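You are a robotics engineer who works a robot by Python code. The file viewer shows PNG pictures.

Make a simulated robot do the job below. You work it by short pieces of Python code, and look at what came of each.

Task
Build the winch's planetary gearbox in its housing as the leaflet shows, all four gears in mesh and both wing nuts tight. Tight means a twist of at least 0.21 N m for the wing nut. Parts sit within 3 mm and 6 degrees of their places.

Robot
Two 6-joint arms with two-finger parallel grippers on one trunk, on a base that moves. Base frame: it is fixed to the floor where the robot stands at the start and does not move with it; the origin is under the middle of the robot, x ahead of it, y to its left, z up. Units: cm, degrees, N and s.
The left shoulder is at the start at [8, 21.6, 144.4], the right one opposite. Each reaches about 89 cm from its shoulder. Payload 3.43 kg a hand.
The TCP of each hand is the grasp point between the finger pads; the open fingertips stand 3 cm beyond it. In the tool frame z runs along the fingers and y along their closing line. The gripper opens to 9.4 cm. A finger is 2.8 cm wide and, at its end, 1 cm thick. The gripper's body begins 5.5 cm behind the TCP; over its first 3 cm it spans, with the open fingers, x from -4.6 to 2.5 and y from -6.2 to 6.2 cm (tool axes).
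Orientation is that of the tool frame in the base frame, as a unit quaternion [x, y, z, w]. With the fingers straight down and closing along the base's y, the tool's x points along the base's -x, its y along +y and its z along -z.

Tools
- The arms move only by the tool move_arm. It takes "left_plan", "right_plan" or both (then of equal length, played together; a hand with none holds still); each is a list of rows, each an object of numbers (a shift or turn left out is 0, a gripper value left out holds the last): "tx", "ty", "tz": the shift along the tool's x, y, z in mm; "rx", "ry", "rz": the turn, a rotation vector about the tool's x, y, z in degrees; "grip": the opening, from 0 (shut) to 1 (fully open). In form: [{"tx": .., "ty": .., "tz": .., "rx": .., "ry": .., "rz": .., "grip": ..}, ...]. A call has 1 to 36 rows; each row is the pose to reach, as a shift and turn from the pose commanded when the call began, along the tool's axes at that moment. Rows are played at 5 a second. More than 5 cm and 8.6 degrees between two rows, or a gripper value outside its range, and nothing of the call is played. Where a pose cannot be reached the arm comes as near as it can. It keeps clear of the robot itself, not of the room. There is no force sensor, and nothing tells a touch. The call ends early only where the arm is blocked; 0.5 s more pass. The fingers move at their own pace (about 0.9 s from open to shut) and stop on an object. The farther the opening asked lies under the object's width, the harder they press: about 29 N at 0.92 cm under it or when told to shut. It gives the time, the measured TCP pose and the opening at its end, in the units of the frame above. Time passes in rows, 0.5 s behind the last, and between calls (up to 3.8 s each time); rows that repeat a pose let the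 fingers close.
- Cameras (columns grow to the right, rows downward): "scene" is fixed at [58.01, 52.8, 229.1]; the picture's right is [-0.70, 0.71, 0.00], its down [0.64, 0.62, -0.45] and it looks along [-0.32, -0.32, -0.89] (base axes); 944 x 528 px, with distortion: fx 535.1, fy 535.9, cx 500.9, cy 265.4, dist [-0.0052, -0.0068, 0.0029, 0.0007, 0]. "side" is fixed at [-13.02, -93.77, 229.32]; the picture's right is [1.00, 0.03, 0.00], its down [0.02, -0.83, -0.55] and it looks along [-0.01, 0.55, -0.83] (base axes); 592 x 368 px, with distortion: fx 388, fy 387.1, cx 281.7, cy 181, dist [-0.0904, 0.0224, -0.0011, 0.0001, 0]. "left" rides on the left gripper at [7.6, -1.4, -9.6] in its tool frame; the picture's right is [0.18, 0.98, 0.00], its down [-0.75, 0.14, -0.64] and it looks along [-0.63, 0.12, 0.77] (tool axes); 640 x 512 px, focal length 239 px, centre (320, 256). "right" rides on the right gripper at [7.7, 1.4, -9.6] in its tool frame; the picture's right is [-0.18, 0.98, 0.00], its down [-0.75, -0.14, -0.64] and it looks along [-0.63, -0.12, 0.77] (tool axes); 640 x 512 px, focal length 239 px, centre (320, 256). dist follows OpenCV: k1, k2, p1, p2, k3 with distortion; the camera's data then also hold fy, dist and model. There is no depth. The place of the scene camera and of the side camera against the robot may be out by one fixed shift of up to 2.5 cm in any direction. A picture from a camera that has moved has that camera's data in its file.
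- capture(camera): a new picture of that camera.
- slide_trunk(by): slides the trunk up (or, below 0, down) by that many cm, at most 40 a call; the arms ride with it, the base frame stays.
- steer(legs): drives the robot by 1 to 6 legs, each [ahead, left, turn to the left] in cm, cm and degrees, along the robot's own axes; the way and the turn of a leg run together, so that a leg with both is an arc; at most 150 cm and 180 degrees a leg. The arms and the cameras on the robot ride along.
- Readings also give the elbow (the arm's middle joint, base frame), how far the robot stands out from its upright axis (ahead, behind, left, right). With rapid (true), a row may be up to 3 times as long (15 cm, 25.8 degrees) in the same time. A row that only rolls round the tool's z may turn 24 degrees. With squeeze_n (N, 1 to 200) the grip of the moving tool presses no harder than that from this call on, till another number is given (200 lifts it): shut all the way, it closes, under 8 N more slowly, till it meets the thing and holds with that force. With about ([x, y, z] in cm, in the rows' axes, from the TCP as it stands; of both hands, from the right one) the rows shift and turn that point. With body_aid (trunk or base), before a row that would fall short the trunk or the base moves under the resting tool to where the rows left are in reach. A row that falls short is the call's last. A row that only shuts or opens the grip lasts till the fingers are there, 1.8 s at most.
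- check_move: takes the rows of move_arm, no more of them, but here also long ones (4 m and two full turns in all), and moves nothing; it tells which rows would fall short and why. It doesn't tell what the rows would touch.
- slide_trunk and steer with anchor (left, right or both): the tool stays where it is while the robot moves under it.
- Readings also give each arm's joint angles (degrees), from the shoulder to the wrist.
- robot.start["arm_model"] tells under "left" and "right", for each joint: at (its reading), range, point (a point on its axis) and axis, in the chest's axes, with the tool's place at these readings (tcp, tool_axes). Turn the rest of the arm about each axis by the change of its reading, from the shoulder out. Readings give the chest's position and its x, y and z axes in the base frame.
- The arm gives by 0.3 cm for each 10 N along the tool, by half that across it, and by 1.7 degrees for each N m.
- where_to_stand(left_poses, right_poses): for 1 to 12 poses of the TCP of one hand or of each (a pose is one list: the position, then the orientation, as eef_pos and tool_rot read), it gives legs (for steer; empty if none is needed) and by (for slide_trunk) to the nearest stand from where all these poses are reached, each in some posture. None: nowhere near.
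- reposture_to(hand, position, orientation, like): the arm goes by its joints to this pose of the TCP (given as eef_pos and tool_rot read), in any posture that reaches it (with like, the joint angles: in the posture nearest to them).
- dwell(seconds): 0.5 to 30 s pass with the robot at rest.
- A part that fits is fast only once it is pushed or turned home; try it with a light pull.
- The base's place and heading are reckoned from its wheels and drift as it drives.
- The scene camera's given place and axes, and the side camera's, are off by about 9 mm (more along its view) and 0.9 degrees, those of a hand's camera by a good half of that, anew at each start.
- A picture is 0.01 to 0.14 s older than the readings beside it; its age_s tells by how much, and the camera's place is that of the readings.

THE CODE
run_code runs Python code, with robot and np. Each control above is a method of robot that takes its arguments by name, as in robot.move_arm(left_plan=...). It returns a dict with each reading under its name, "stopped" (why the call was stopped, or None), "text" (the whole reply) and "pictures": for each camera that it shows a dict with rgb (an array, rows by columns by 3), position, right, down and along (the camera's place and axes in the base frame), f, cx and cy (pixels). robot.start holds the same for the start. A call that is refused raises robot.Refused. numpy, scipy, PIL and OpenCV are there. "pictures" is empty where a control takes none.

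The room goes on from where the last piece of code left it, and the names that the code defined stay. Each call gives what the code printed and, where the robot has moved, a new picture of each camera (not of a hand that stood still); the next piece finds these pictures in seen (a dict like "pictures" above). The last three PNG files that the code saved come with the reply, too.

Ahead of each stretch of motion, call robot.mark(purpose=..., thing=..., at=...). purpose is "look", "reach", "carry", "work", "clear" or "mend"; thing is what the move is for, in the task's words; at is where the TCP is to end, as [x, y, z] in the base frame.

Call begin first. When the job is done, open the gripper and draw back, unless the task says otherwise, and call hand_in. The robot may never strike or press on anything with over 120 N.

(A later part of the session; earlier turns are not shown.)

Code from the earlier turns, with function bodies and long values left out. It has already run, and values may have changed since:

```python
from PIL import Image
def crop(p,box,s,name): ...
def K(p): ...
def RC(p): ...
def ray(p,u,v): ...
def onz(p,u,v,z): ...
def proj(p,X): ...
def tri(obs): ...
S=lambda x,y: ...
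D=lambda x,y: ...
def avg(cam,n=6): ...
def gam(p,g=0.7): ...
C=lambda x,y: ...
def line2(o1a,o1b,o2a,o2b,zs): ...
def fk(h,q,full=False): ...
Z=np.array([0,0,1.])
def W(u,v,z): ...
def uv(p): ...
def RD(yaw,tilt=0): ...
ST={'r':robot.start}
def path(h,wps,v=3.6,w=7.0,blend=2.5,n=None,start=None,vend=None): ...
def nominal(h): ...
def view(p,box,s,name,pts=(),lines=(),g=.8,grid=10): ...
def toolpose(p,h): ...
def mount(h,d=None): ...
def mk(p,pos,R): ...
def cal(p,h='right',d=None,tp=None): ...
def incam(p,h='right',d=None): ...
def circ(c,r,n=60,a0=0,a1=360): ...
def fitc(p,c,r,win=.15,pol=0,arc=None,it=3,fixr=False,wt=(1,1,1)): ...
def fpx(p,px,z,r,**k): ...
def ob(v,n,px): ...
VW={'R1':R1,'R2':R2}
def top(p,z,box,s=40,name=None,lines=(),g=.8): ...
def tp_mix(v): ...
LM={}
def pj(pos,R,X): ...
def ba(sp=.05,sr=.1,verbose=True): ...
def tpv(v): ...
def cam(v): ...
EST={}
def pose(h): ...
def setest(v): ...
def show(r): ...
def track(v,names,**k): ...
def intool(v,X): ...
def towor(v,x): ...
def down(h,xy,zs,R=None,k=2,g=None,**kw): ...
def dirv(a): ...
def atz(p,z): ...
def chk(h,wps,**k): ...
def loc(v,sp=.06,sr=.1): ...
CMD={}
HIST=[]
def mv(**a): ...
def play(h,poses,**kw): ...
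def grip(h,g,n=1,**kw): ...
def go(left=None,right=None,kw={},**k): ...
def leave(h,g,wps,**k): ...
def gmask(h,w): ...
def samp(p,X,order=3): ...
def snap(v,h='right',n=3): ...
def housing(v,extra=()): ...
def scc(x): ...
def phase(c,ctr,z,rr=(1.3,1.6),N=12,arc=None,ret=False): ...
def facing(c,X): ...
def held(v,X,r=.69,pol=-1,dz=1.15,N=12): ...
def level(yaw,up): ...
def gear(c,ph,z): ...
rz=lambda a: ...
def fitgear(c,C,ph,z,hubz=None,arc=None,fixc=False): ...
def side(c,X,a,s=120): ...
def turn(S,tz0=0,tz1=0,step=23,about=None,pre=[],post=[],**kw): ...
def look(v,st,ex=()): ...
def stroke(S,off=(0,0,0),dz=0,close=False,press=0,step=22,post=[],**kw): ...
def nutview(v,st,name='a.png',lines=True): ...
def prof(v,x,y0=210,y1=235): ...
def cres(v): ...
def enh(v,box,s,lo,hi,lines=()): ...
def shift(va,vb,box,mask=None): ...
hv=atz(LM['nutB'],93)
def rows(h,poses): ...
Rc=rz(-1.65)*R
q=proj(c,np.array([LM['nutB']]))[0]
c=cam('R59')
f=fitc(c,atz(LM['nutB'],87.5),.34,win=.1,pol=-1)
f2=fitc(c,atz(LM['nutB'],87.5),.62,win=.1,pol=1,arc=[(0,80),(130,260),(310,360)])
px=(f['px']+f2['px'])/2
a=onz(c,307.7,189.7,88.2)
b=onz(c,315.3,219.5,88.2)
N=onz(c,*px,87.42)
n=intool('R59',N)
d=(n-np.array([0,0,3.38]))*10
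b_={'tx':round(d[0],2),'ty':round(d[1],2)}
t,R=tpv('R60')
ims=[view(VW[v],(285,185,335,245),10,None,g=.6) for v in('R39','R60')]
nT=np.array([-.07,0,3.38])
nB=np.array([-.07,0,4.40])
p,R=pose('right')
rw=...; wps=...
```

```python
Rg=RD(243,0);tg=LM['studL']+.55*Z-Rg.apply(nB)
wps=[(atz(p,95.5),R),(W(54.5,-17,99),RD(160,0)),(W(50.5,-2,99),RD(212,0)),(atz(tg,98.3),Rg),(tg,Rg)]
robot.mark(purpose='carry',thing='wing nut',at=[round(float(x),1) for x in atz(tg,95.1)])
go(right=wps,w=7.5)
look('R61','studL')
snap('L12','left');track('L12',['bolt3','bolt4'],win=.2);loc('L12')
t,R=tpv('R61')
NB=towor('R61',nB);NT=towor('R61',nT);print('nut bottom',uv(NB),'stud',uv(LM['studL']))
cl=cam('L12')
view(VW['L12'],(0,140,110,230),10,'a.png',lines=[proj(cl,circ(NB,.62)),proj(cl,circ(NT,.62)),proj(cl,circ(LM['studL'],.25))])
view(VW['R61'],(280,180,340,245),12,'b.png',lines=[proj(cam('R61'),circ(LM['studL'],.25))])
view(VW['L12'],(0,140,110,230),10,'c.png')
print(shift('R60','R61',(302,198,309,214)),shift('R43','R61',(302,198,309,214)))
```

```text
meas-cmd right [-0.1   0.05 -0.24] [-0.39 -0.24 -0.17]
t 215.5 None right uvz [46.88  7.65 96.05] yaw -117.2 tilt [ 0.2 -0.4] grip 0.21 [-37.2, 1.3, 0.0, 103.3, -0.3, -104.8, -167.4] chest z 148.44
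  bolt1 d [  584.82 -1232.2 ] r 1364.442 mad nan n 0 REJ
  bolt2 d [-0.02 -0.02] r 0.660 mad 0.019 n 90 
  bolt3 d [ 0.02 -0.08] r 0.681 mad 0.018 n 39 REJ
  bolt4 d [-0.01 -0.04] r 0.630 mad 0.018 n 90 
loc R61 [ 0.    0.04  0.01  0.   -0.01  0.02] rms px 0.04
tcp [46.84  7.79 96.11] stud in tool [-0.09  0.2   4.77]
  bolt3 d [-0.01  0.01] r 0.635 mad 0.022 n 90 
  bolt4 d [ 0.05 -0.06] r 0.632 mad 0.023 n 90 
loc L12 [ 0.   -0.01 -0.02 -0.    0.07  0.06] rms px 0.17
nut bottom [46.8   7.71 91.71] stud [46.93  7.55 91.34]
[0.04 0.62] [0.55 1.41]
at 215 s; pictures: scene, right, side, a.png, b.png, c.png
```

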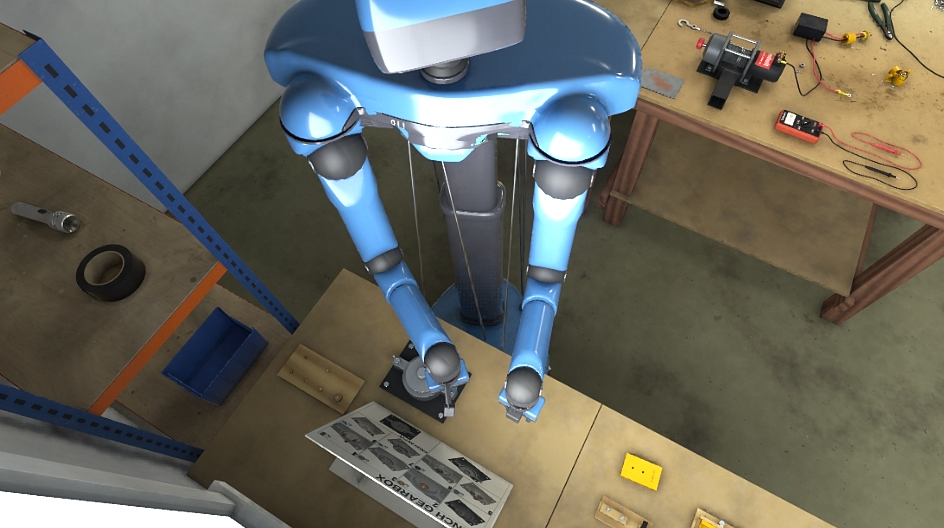

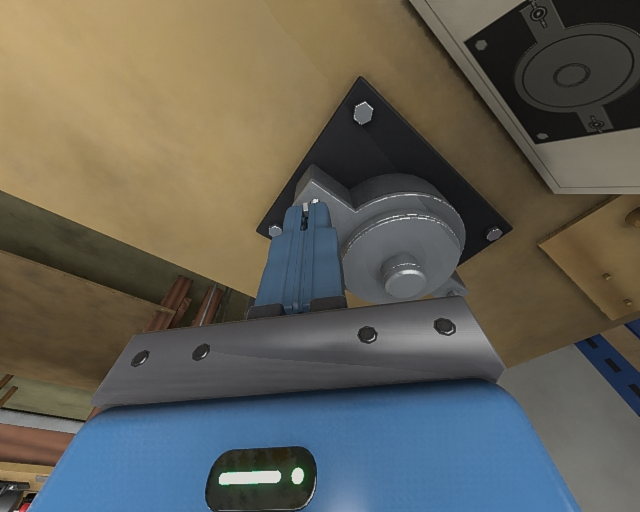

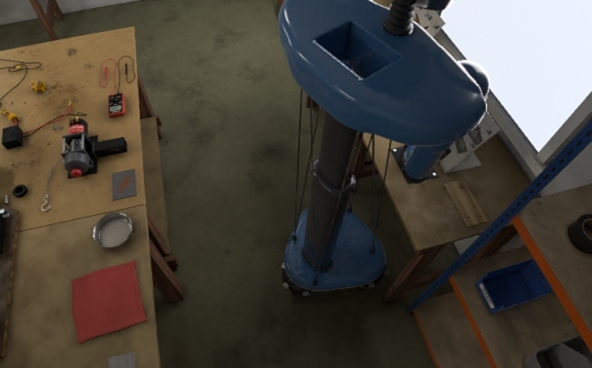

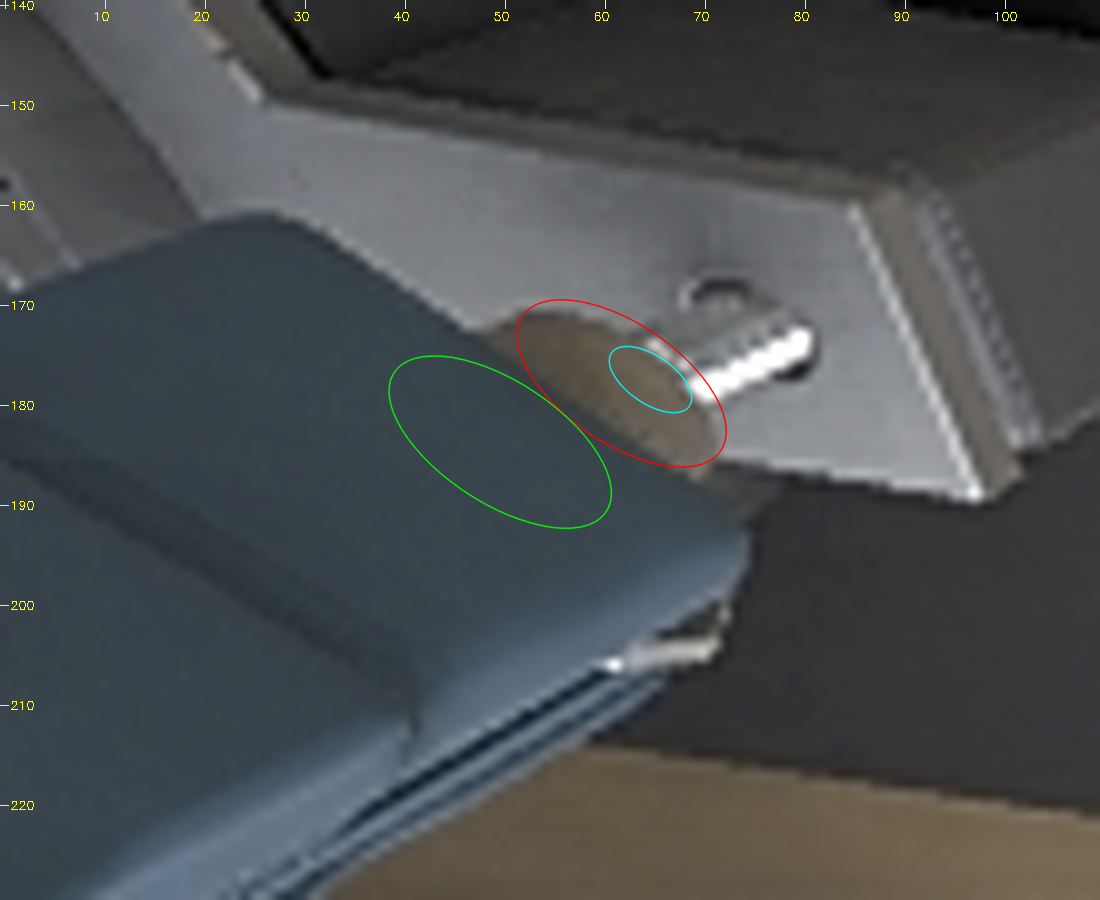

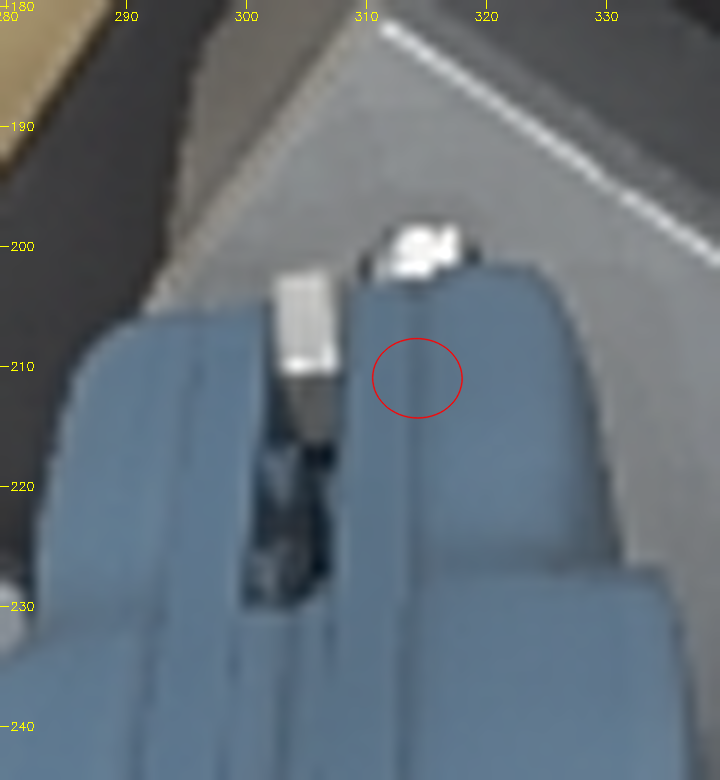

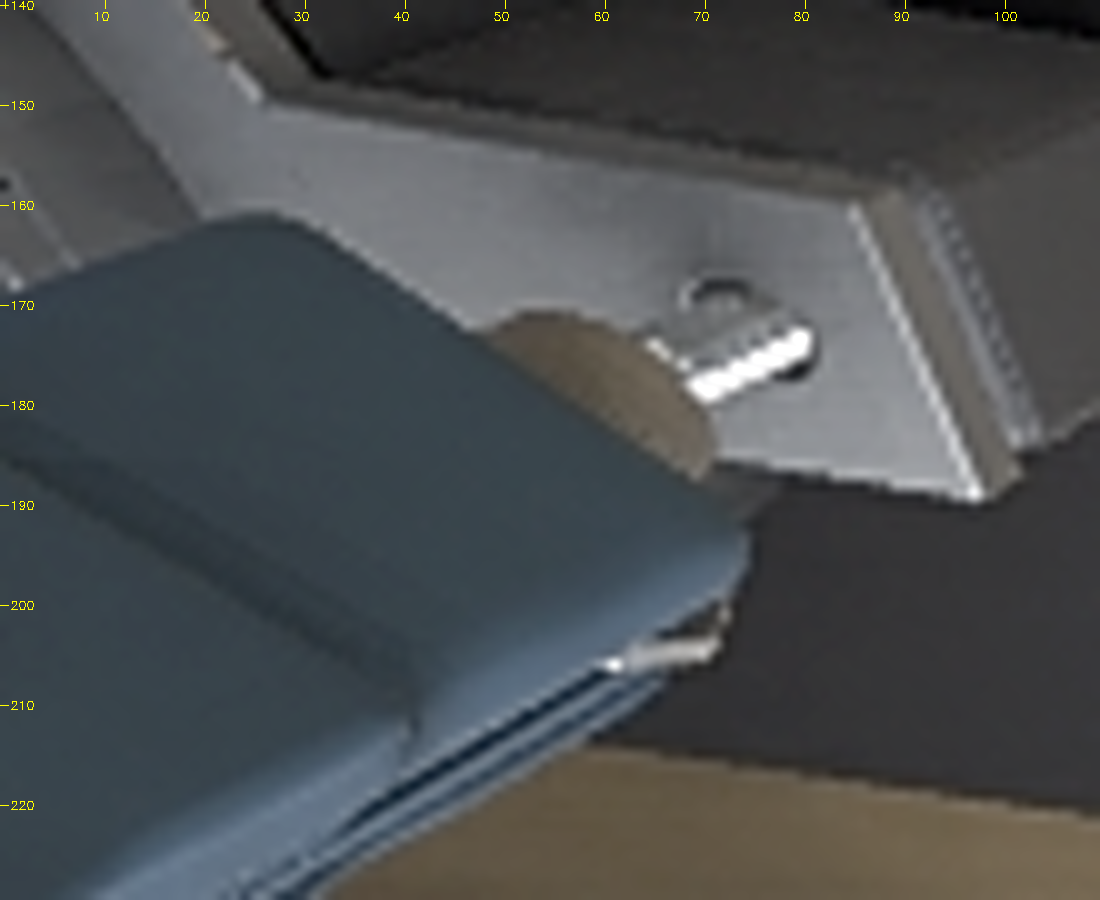

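```python
s_=intool('R61',LM['studL']);d=(s_-nB)*10;print(d)
b_={'tx':round(float(d[0]),2),'ty':round(float(d[1]),2)}
robot.mark(purpose='carry',thing='wing nut',at=[round(float(x),1) for x in atz(LM['studL'],95.2)])
mv(right_plan=[{**b_,'tz':z} for z in(1,2.5,4.5,6.8,8.6)])
look('R62','studL')
snap('L13','left');track('L13',['bolt3','bolt4'],win=.2);loc('L13')
NB=towor('R62',nB);NT=towor('R62',nT);print('nut bottom',uv(NB),'stud',uv(LM['studL']))
cl=cam('L13')
view(VW['L13'],(20,140,110,215),11,'a.png',lines=[proj(cl,circ(NB,.62)),proj(cl,circ(atz(LM['studL'],NB[2]),.62))])
print(shift('R61','R62',(302,198,309,214)))
```

```text
[-0.16  2.05  3.68]
   meas-cmd right [-0.27  0.2  -0.19] [-0.23 -0.28 -0.17]
t 216.9 None right uvz [46.85  7.66 95.24] yaw -117.2 tilt [ 0.3 -0.2] grip 0.21 [-36.9, 0.8, 0.0, 102.3, -0.3, -103.3, -167.6] chest z 148.44
  bolt1 d [0. 0.] r 0.640 mad nan n 0 REJ
  bolt2 d [-0.03  0.13] r 0.646 mad 0.018 n 90 
  bolt3 d [0.03 0.08] r 0.660 mad 0.020 n 42 REJ
  bolt4 d [-0.04  0.08] r 0.622 mad 0.017 n 90 
loc R62 [ 0.05 -0.04  0.03 -0.04 -0.04 -0.02] rms px 0.04
tcp [46.91  7.57 95.3 ] stud in tool [0.02 0.   3.96]
  bolt3 d [-0.02  0.01] r 0.638 mad 0.020 n 90 
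  bolt4 d [ 0.05 -0.07] r 0.642 mad 0.022 n 90 
loc L13 [ 0.01 -0.01 -0.03 -0.01  0.07  0.07] rms px 0.20
nut bottom [46.87  7.49 90.9 ] stud [46.93  7.55 91.34]
[-0.01  0.08]
at 217 s; pictures: scene, right, side, a.png
```

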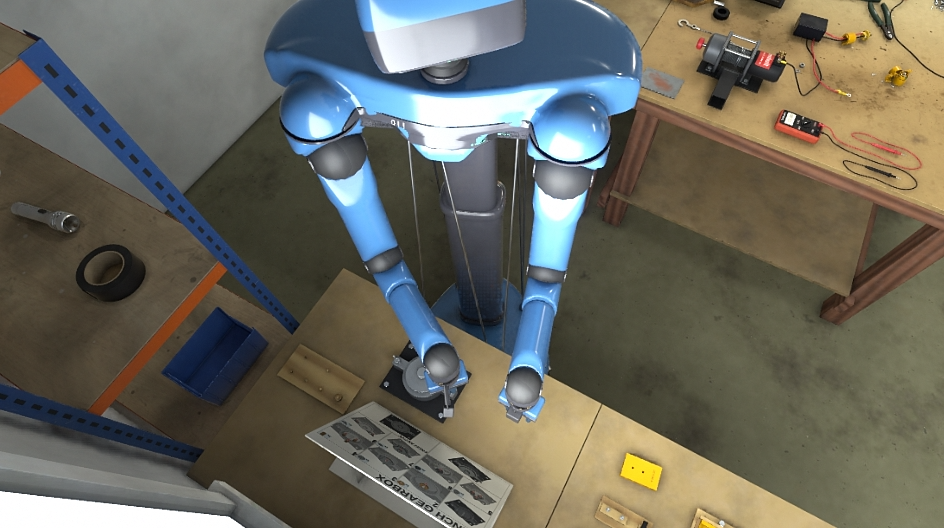

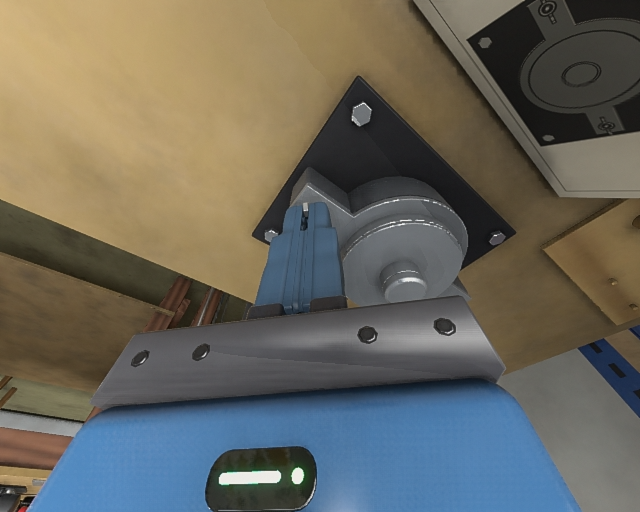

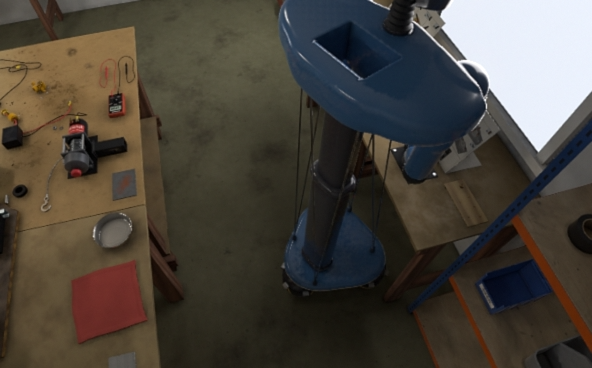

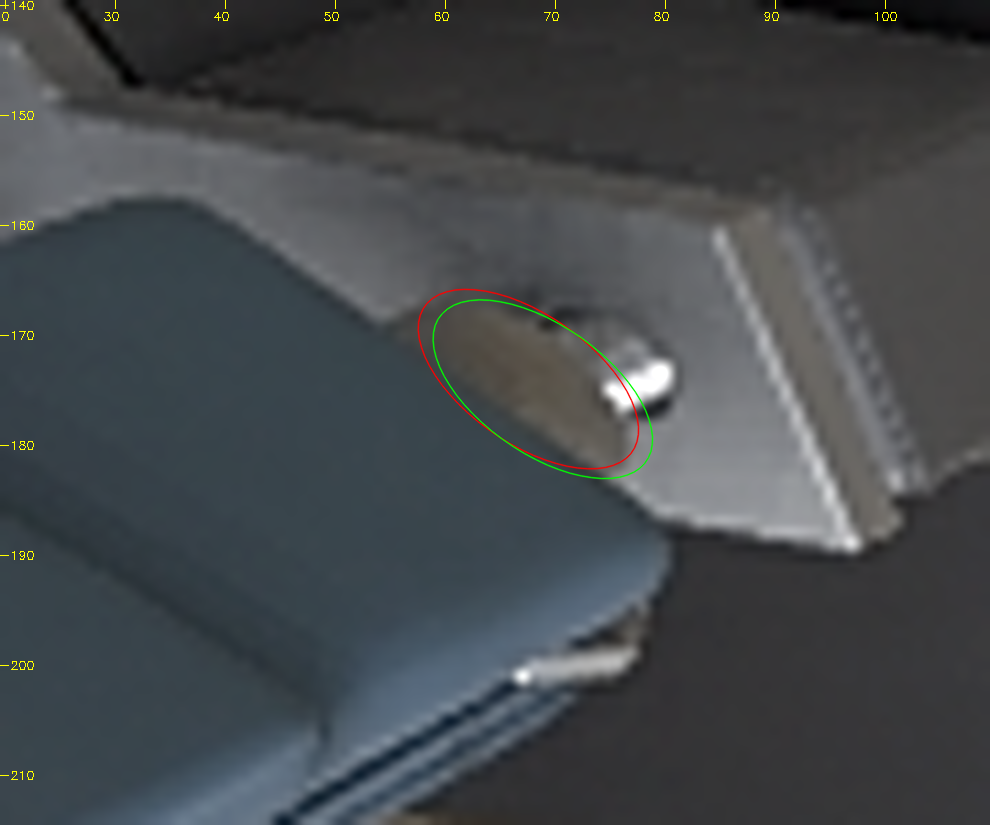

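```python
CMD.pop('right',None)
robot.mark(purpose='work',thing='wing nut',at=[round(float(x),1) for x in atz(LM['studL'],95.0)])
stroke(335,press=1.7,dz=1.5,about=[-.04,0,0])
CMD.pop('right',None)
look('R63','studL')
def lview(v,name='a.png',zs=(90.27,90.7)):
    snap(v,'left');track(v,['bolt3','bolt4'],win=.2);loc(v);cl=cam(v)
    return np.hstack([view(VW[v],(45,150,105,205),11,None,lines=L) for L in([],[proj(cl,circ(atz(LM['studL'],z),.62)) for z in zs])])
Image.fromarray(lview('L14')).save('a.png')
print(shift('R62','R63',(302,198,309,214)))
```

```text
meas-cmd right [-0.11  0.02 -0.15] [0.29 0.1  0.09]
t 220.8 None right uvz [46.8   7.59 94.83] yaw -92.1 tilt [ 0.2 -0. ] grip 0.21 [-36.8, 0.7, 0.0, 101.7, -0.1, -102.5, 167.1] chest z 148.44
  bolt1 d [0. 0.] r 0.640 mad nan n 0 REJ
  bolt2 d [-0.08  0.03] r 0.653 mad 0.017 n 61 
  bolt3 d [-0.02  0.08] r 0.647 mad 0.015 n 90 
  bolt4 d [-0.04  0.04] r 0.628 mad 0.022 n 90 
loc R63 [ 0.05 -0.04  0.01  0.    0.02  0.11] rms px 0.11
tcp [46.93  7.57 94.94] stud in tool [-0.02  0.01  3.6 ]
  bolt3 d [-0.02  0.01] r 0.641 mad 0.020 n 90 
  bolt4 d [ 0.05 -0.06] r 0.640 mad 0.022 n 90 
loc L14 [ 0.01 -0.01 -0.02 -0.    0.07  0.07] rms px 0.18
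[ 0.11 -0.13]
at 221 s; pictures: scene, right, side, a.png
```

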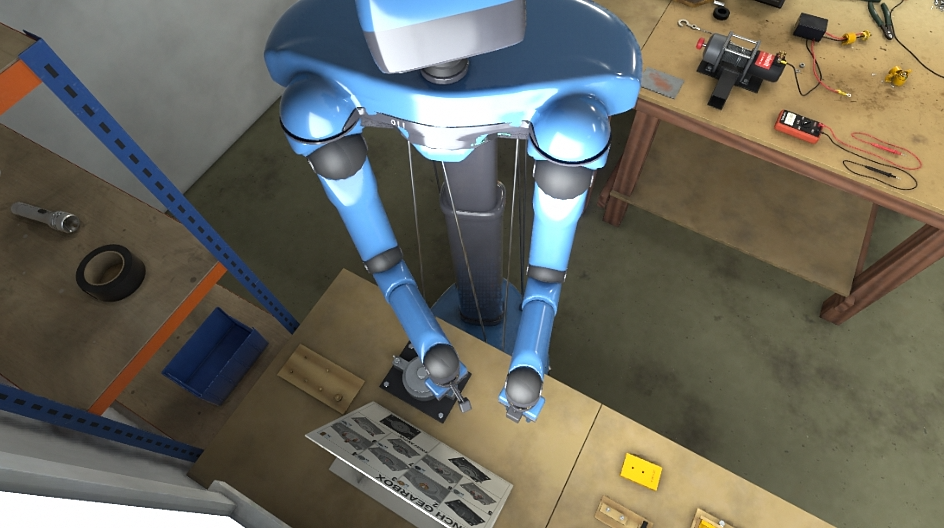

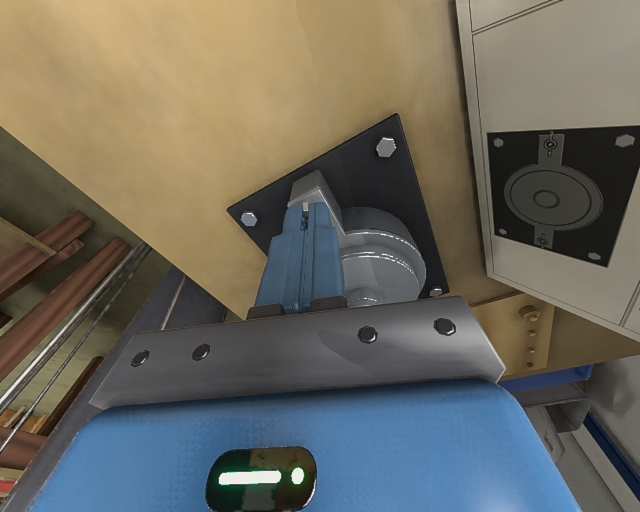

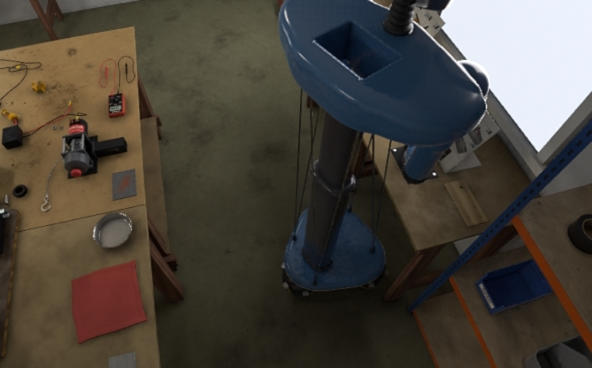

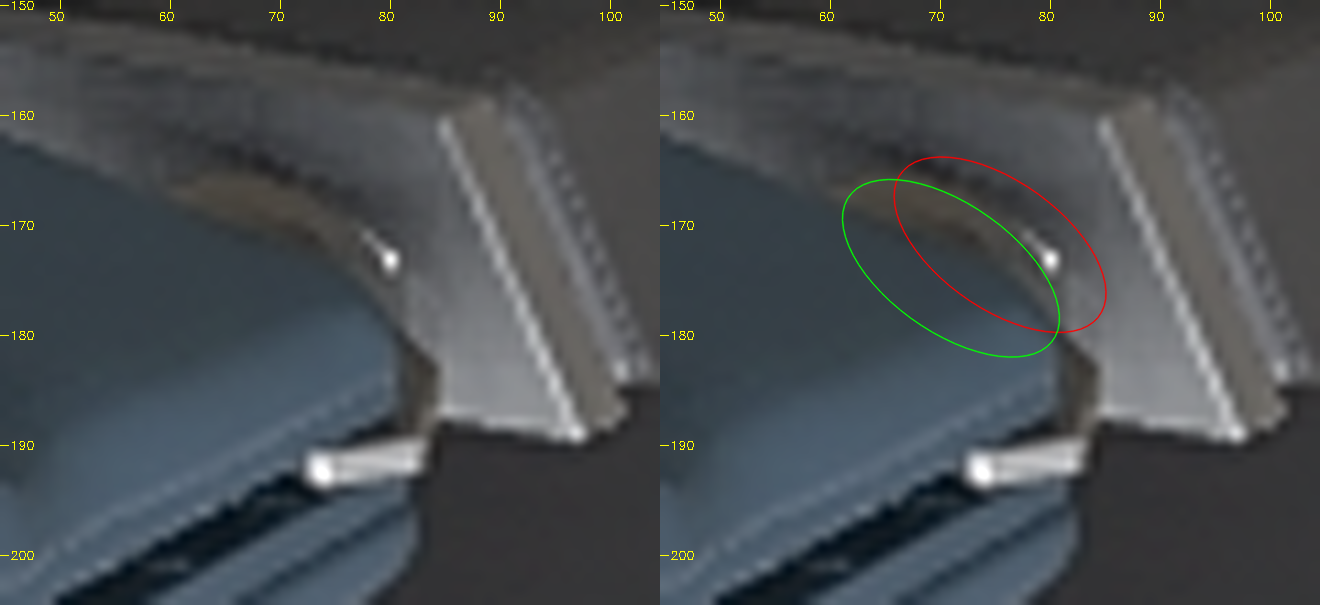

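```python
turn(-335,pre=[{'grip':.39}])
look('R64','studL');XL=LM['studL']
def nuth(v,X,z0):
    c=cam(v);f=fitc(c,atz(X,z0),.345,win=.1,pol=-1);o,r=ray(c,*f['px'])
    k=((X-o)[:2]@r[:2])/(r[:2]@r[:2]);P_=o+k*r;print(v,'nut top',uv(P_),'r',round(f['r'],3),'mad',round(f['mad'],3),f['px']);return P_[2]
for v,z in(('R44',91.68),('R51',91.52),('R55',91.37),('R49',91.6),('R53',91.42),('R57',91.27)):nuth(v,LM['studR'],z)
nuth('R64',XL,91.62)
Image.fromarray(lview('L15')).save('a.png')
view(VW['R64'],(280,185,335,250),12,'b.png',g=.7,lines=[proj(cam('R64'),circ(atz(XL,z),r)) for z,r in ((90.27,.62),(91.62,.345))])
```

```text
meas-cmd right [0.01 0.02 0.01] [-0.14 -0.04  0.02]
t 225.2 None right uvz [46.94  7.59 94.95] yaw -116.9 tilt [ 0.1 -0.2] grip 3.58 [-36.7, 0.8, 0.0, 101.7, -0.1, -102.7, -168.0] chest z 148.44
  bolt1 d [0. 0.] r 0.640 mad nan n 0 REJ
  bolt2 d [0.02 0.12] r 0.648 mad 0.018 n 90 
  bolt3 d [0. 0.] r 0.640 mad nan n 0 REJ
  bolt4 d [-0.04  0.1 ] r 0.622 mad 0.021 n 90 
loc R64 [ 0.05 -0.06  0.01 -0.02 -0.02 -0.14] rms px 0.12
tcp [46.96  7.54 94.98] stud in tool [ 0.   -0.04  3.64]
R44 nut top [46.93 -8.84 91.67] r 0.34 mad 0.008 [308.89 219.68]
R51 nut top [46.93 -8.84 91.51] r 0.348 mad 0.006 [310.11 220.94]
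R55 nut top [46.93 -8.84 91.37] r 0.35 mad 0.009 [310.68 221.9 ]
R49 nut top [46.95 -8.86 91.71] r 0.373 mad 0.009 [309.66 220.95]
R53 nut top [46.93 -8.85 91.52] r 0.362 mad 0.006 [310.99 220.01]
R57 nut top [46.94 -8.86 91.33] r 0.359 mad 0.006 [309.11 222.04]
R64 nut top [46.93  7.56 91.65] r 0.332 mad 0.007 [309.72 221.81]
  bolt3 d [-0.02  0.01] r 0.643 mad 0.021 n 90 
  bolt4 d [ 0.05 -0.06] r 0.645 mad 0.024 n 90 
loc L15 [ 0.01 -0.01 -0.02 -0.01  0.07  0.07] rms px 0.20
at 225 s; pictures: scene, right, side, a.png, b.png
```

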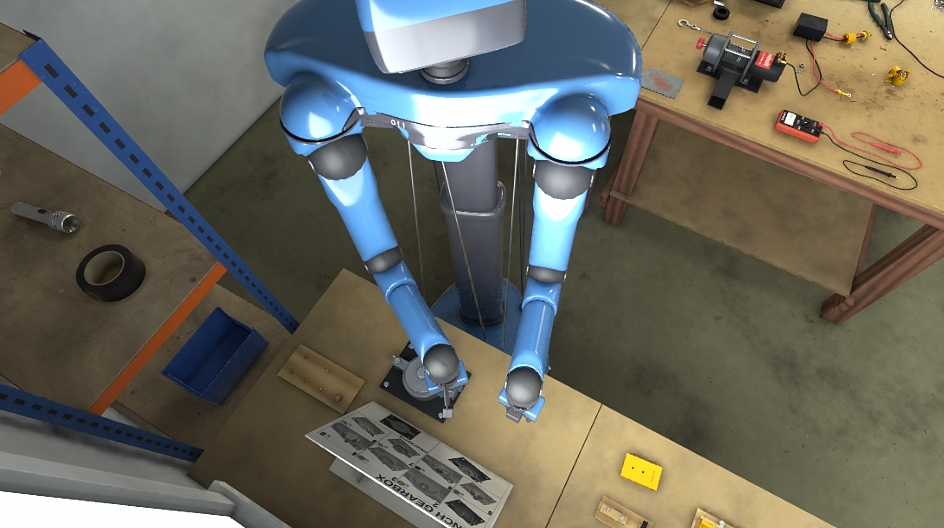

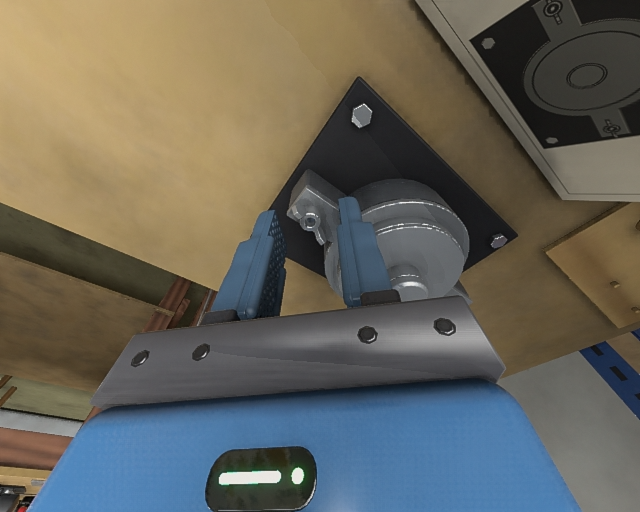

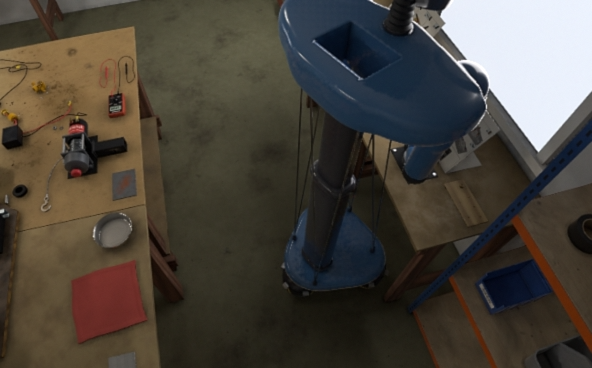

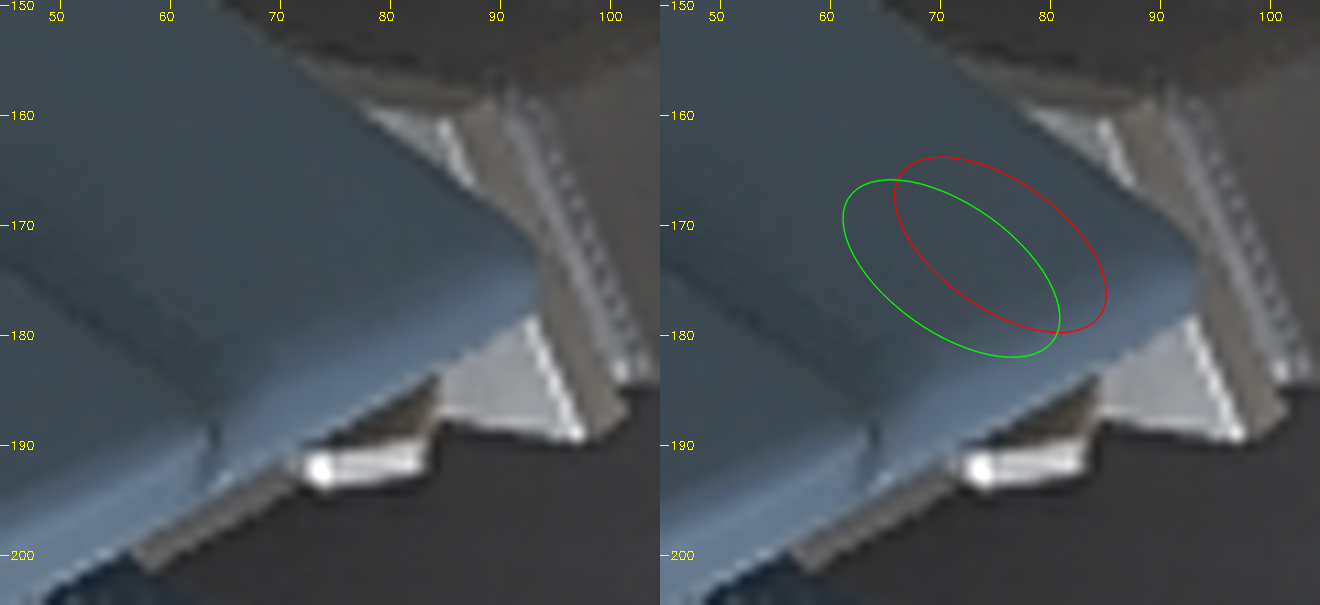

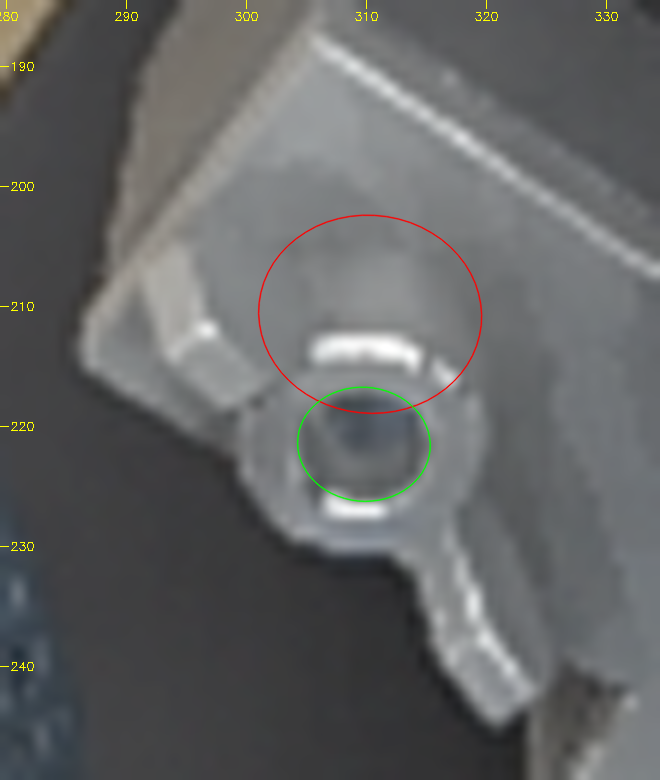

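```python
def cyc(v,off=(0,0,0),z0=91.5,back=335):
    stroke(335,off=off,dz=.95,close=True)
    w=ST['r']['right_grip_width']
    if w>.36: print('width',w);return None
    turn(-back,pre=[{'grip':.39}])
    look(v,'studL');z=nuth(v,XL,z0);print('nut top in tool',tpv(v)[0][2]-z);return z
robot.mark(purpose='work',thing='wing nut',at=[round(float(x),1) for x in atz(XL,94.95)])
z=cyc('R65',off=(0,-.3,-.8),z0=91.55)
Image.fromarray(lview('L16')).save('a.png')
print(shift('L15','L16',(70,186,88,196)))
```

```text
meas-cmd right [-0.    0.03  0.03] [ 0.06  0.24 -0.02]
t 230.3 None right uvz [46.9   7.62 94.95] yaw -91.9 tilt [-0.2  0. ] grip 0.22 [-36.7, 0.7, 0.0, 101.8, 0.1, -102.6, 166.9] chest z 148.44
   meas-cmd right [-0.08 -0.11 -0.07] [ 0.08 -0.18  0.11]
t 234.5 None right uvz [46.82  7.49 94.85] yaw -116.8 tilt [0.3 0. ] grip 3.61 [-36.8, 0.7, 0.0, 101.8, -0.1, -102.4, -168.0] chest z 148.44
  bolt1 d [0. 0.] r 0.640 mad nan n 0 REJ
  bolt2 d [-0.02  0.01] r 0.644 mad 0.020 n 90 
  bolt3 d [0. 0.] r 0.640 mad nan n 0 REJ
  bolt4 d [-0.05 -0.02] r 0.623 mad 0.016 n 90 
loc R65 [ 0.03  0.04  0.02 -0.01 -0.02 -0.05] rms px 0.09
tcp [46.9   7.6  94.92] stud in tool [-0.02  0.04  3.58]
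R65 nut top [46.93  7.55 91.48] r 0.343 mad 0.008 [311.18 220.93]
nut top in tool 3.4419227035853766
  bolt3 d [-0.03  0.  ] r 0.647 mad 0.019 n 90 
  bolt4 d [ 0.06 -0.07] r 0.643 mad 0.029 n 90 
loc L16 [ 0.02 -0.01 -0.03 -0.    0.07  0.07] rms px 0.20
[ 0.96 -0.53]
at 235 s; pictures: scene, side, a.png
```

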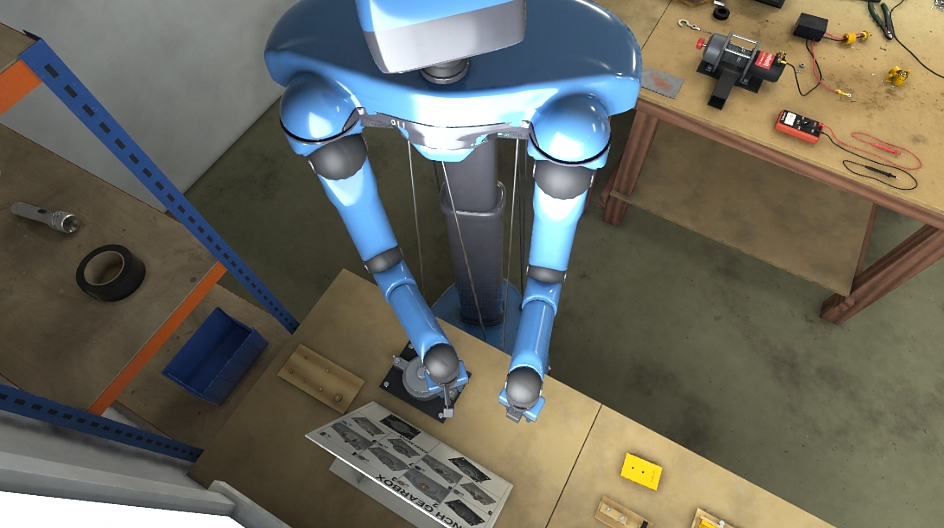

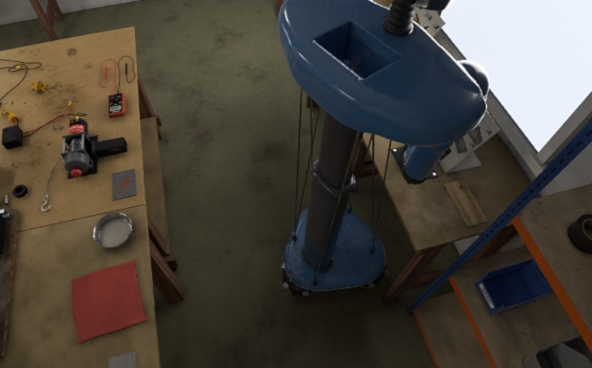

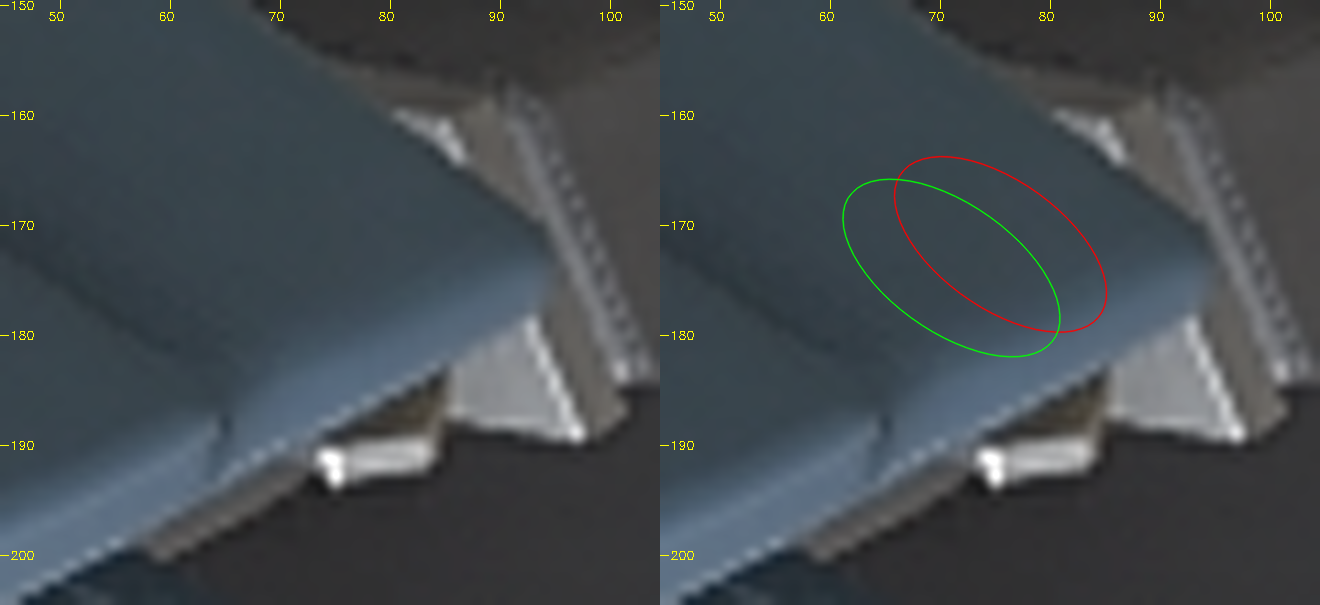

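```python
robot.mark(purpose='work',thing='wing nut',at=[round(float(x),1) for x in atz(XL,94.75)])
z=cyc('R66',off=(0,.3,0),z0=91.42)
if z is not None:
    s_=intool('R66',XL);h_=tpv('R66')[0][2]-z
    z=cyc('R67',off=(round(s_[0]*5,2),round(s_[1]*5,2),float(np.clip((h_-3.43)*5,-.6,.6))),z0=91.32)
Image.fromarray(lview('L17')).save('a.png')
print(shift('L16','L17',(70,186,88,196)))
box=(295,195,327,235)
Image.fromarray(np.hstack([enh(v,box,11,40,200) for v in('R64','R65','R66','R67') if v in VW])).save('b.png')
```

```text
meas-cmd right [0.   0.04 0.  ] [0.14 0.16 0.15]
t 239.9 None right uvz [46.93  7.61 94.83] yaw -91.8 tilt [-0.1  0.1] grip 0.2 [-36.7, 0.7, 0.0, 101.6, 0.0, -102.2, 166.9] chest z 148.43
   meas-cmd right [-0.04 -0.12 -0.11] [-0.12 -0.3   0.11]
t 244.4 None right uvz [46.88  7.45 94.72] yaw -116.8 tilt [ 0.4 -0.2] grip 3.6 [-36.9, 0.8, 0.0, 101.3, -0.4, -102.4, -168.1] chest z 148.44
  bolt1 d [0. 0.] r 0.640 mad nan n 0 REJ
  bolt2 d [-0.02  0.  ] r 0.647 mad 0.017 n 89 
  bolt3 d [0. 0.] r 0.640 mad nan n 0 REJ
  bolt4 d [-0.02 -0.03] r 0.618 mad 0.017 n 90 
loc R66 [ 0.01  0.04  0.02 -0.01 -0.02  0.  ] rms px 0.05
tcp [46.97  7.58 94.76] stud in tool [-0.04 -0.04  3.42]
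R66 nut top [46.93  7.55 91.38] r 0.346 mad 0.009 [309.96 221.94]
nut top in tool 3.3833812990517345
   meas-cmd right [-0.08 -0.15 -0.05] [ 0.22 -0.09  0.47]
t 249.7 None right uvz [46.83  7.43 94.71] yaw -91.5 tilt [0.2 0.2] grip 0.22 [-36.8, 0.6, 0.0, 101.6, -0.1, -102.1, 166.6] chest z 148.44
   meas-cmd right [-0.02 -0.06  0.06] [-0.14 -0.04  0.11]
t 254.0 None right uvz [46.88  7.51 94.82] yaw -116.8 tilt [ 0.1 -0.2] grip 3.64 [-36.7, 0.8, 0.0, 101.5, -0.2, -102.5, -168.0] chest z 148.44
  bolt1 d [0. 0.] r 0.640 mad nan n 0 REJ
  bolt2 d [ 0.02 -0.05] r 0.647 mad 0.017 n 90 
  bolt3 d [0. 0.] r 0.640 mad nan n 0 REJ
  bolt4 d [-0.01 -0.03] r 0.625 mad 0.016 n 90 
loc R67 [-0.    0.03 -0.02  0.02  0.01 -0.06] rms px 0.07
tcp [46.98  7.58 94.89] stud in tool [-0.04 -0.03  3.55]
R67 nut top [46.93  7.56 91.31] r 0.357 mad 0.008 [310.11 220.34]
nut top in tool 3.576421587994659
  bolt3 d [-0.02  0.01] r 0.642 mad 0.019 n 90 
  bolt4 d [ 0.05 -0.07] r 0.645 mad 0.025 n 90 
loc L17 [ 0.01 -0.01 -0.03 -0.01  0.07  0.07] rms px 0.19
[ 1.93 -1.42]
at 254 s; pictures: scene, side, a.png, b.png
```

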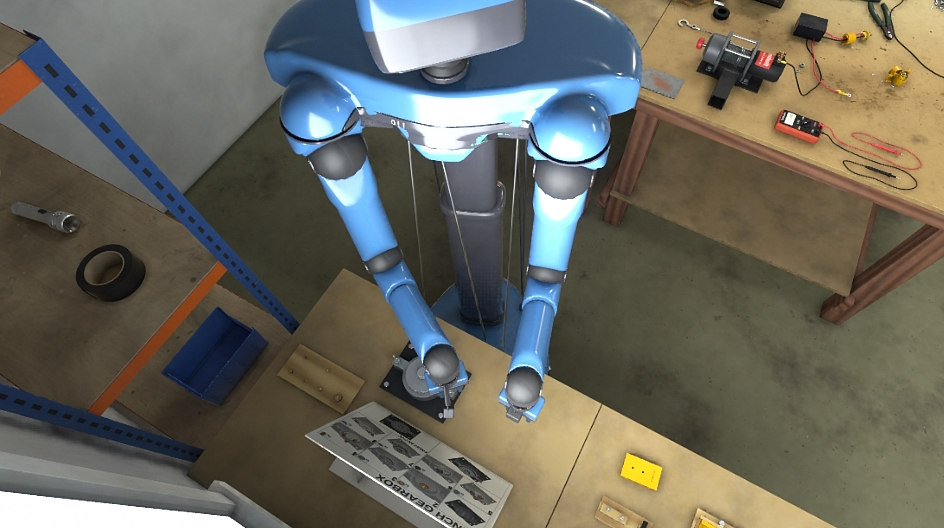

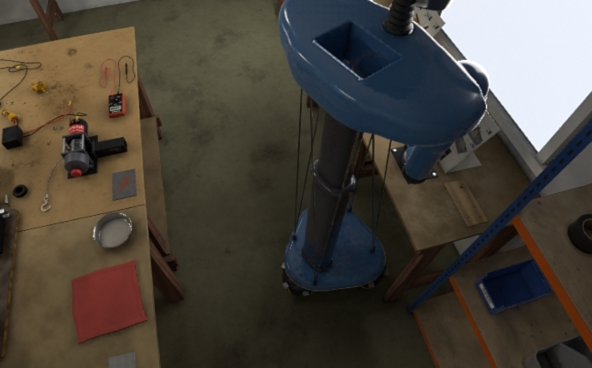

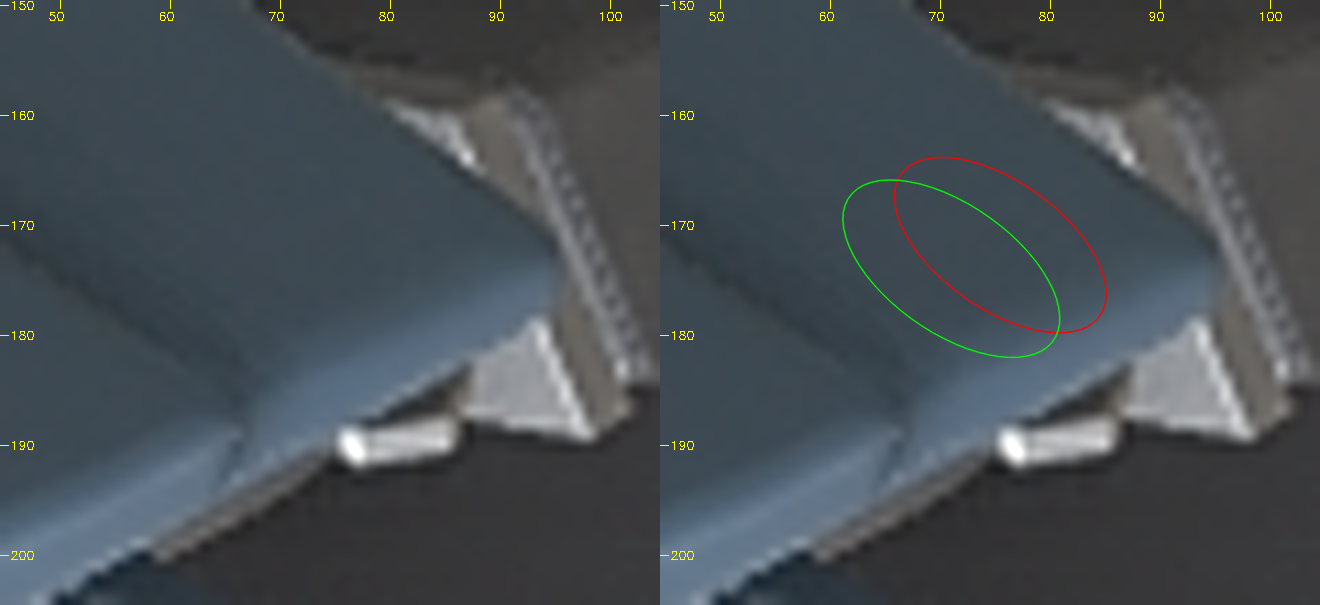

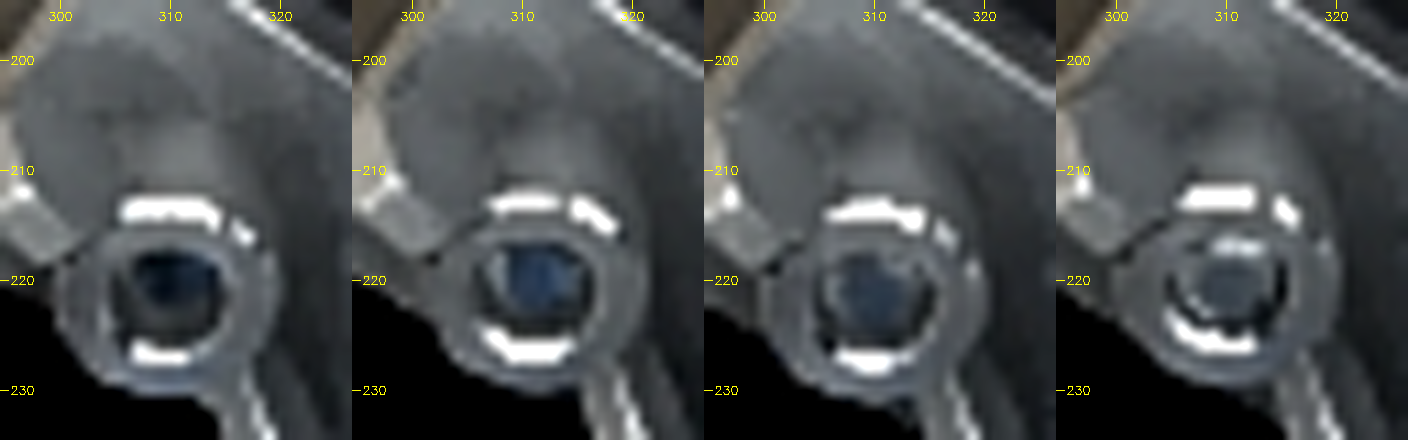

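```python
robot.mark(purpose='work',thing='wing nut',at=[round(float(x),1) for x in atz(XL,94.65)])
tot=135
stroke(135,off=(-.3,-.2,1.4),dz=.4,close=True)
while tot<335:
    w=ST['r']['right_grip_width'];lag=HIST[-1][3][2]
    if w>.36 or lag>1.0: break
    s=min(50 if lag<.5 else 25,335-tot);stroke(s,dz=s/360);tot+=s
print(tot)
look('R68','studL');nutview('R68','studL')
```

```text
meas-cmd right [-0.27  1.02  0.23] [1.35 0.69 0.73]
t 257.6 None right uvz [46.59  8.58 94.81] yaw 108.8 tilt [-0.6  1.3] grip 2.49 [-36.9, 0.8, 0.0, 101.3, 1.0, -100.9, -33.3] chest z 148.26
135
  bolt1 d [0. 0.] r 0.640 mad nan n 0 REJ
  bolt2 d [0. 0.] r 0.640 mad nan n 0 REJ
  bolt3 d [-0.04  0.08] r 0.634 mad 0.016 n 90 
  bolt4 d [-0.02  0.06] r 0.627 mad 0.019 n 90 
loc R68 [ 0.03 -0.05 -0.03 -0.01 -0.03  0.05] rms px 0.08
tcp [46.68  8.5  94.74] stud in tool [ 1.04 -0.22  3.38]
at 259 s; pictures: scene, right, side, a.png
```

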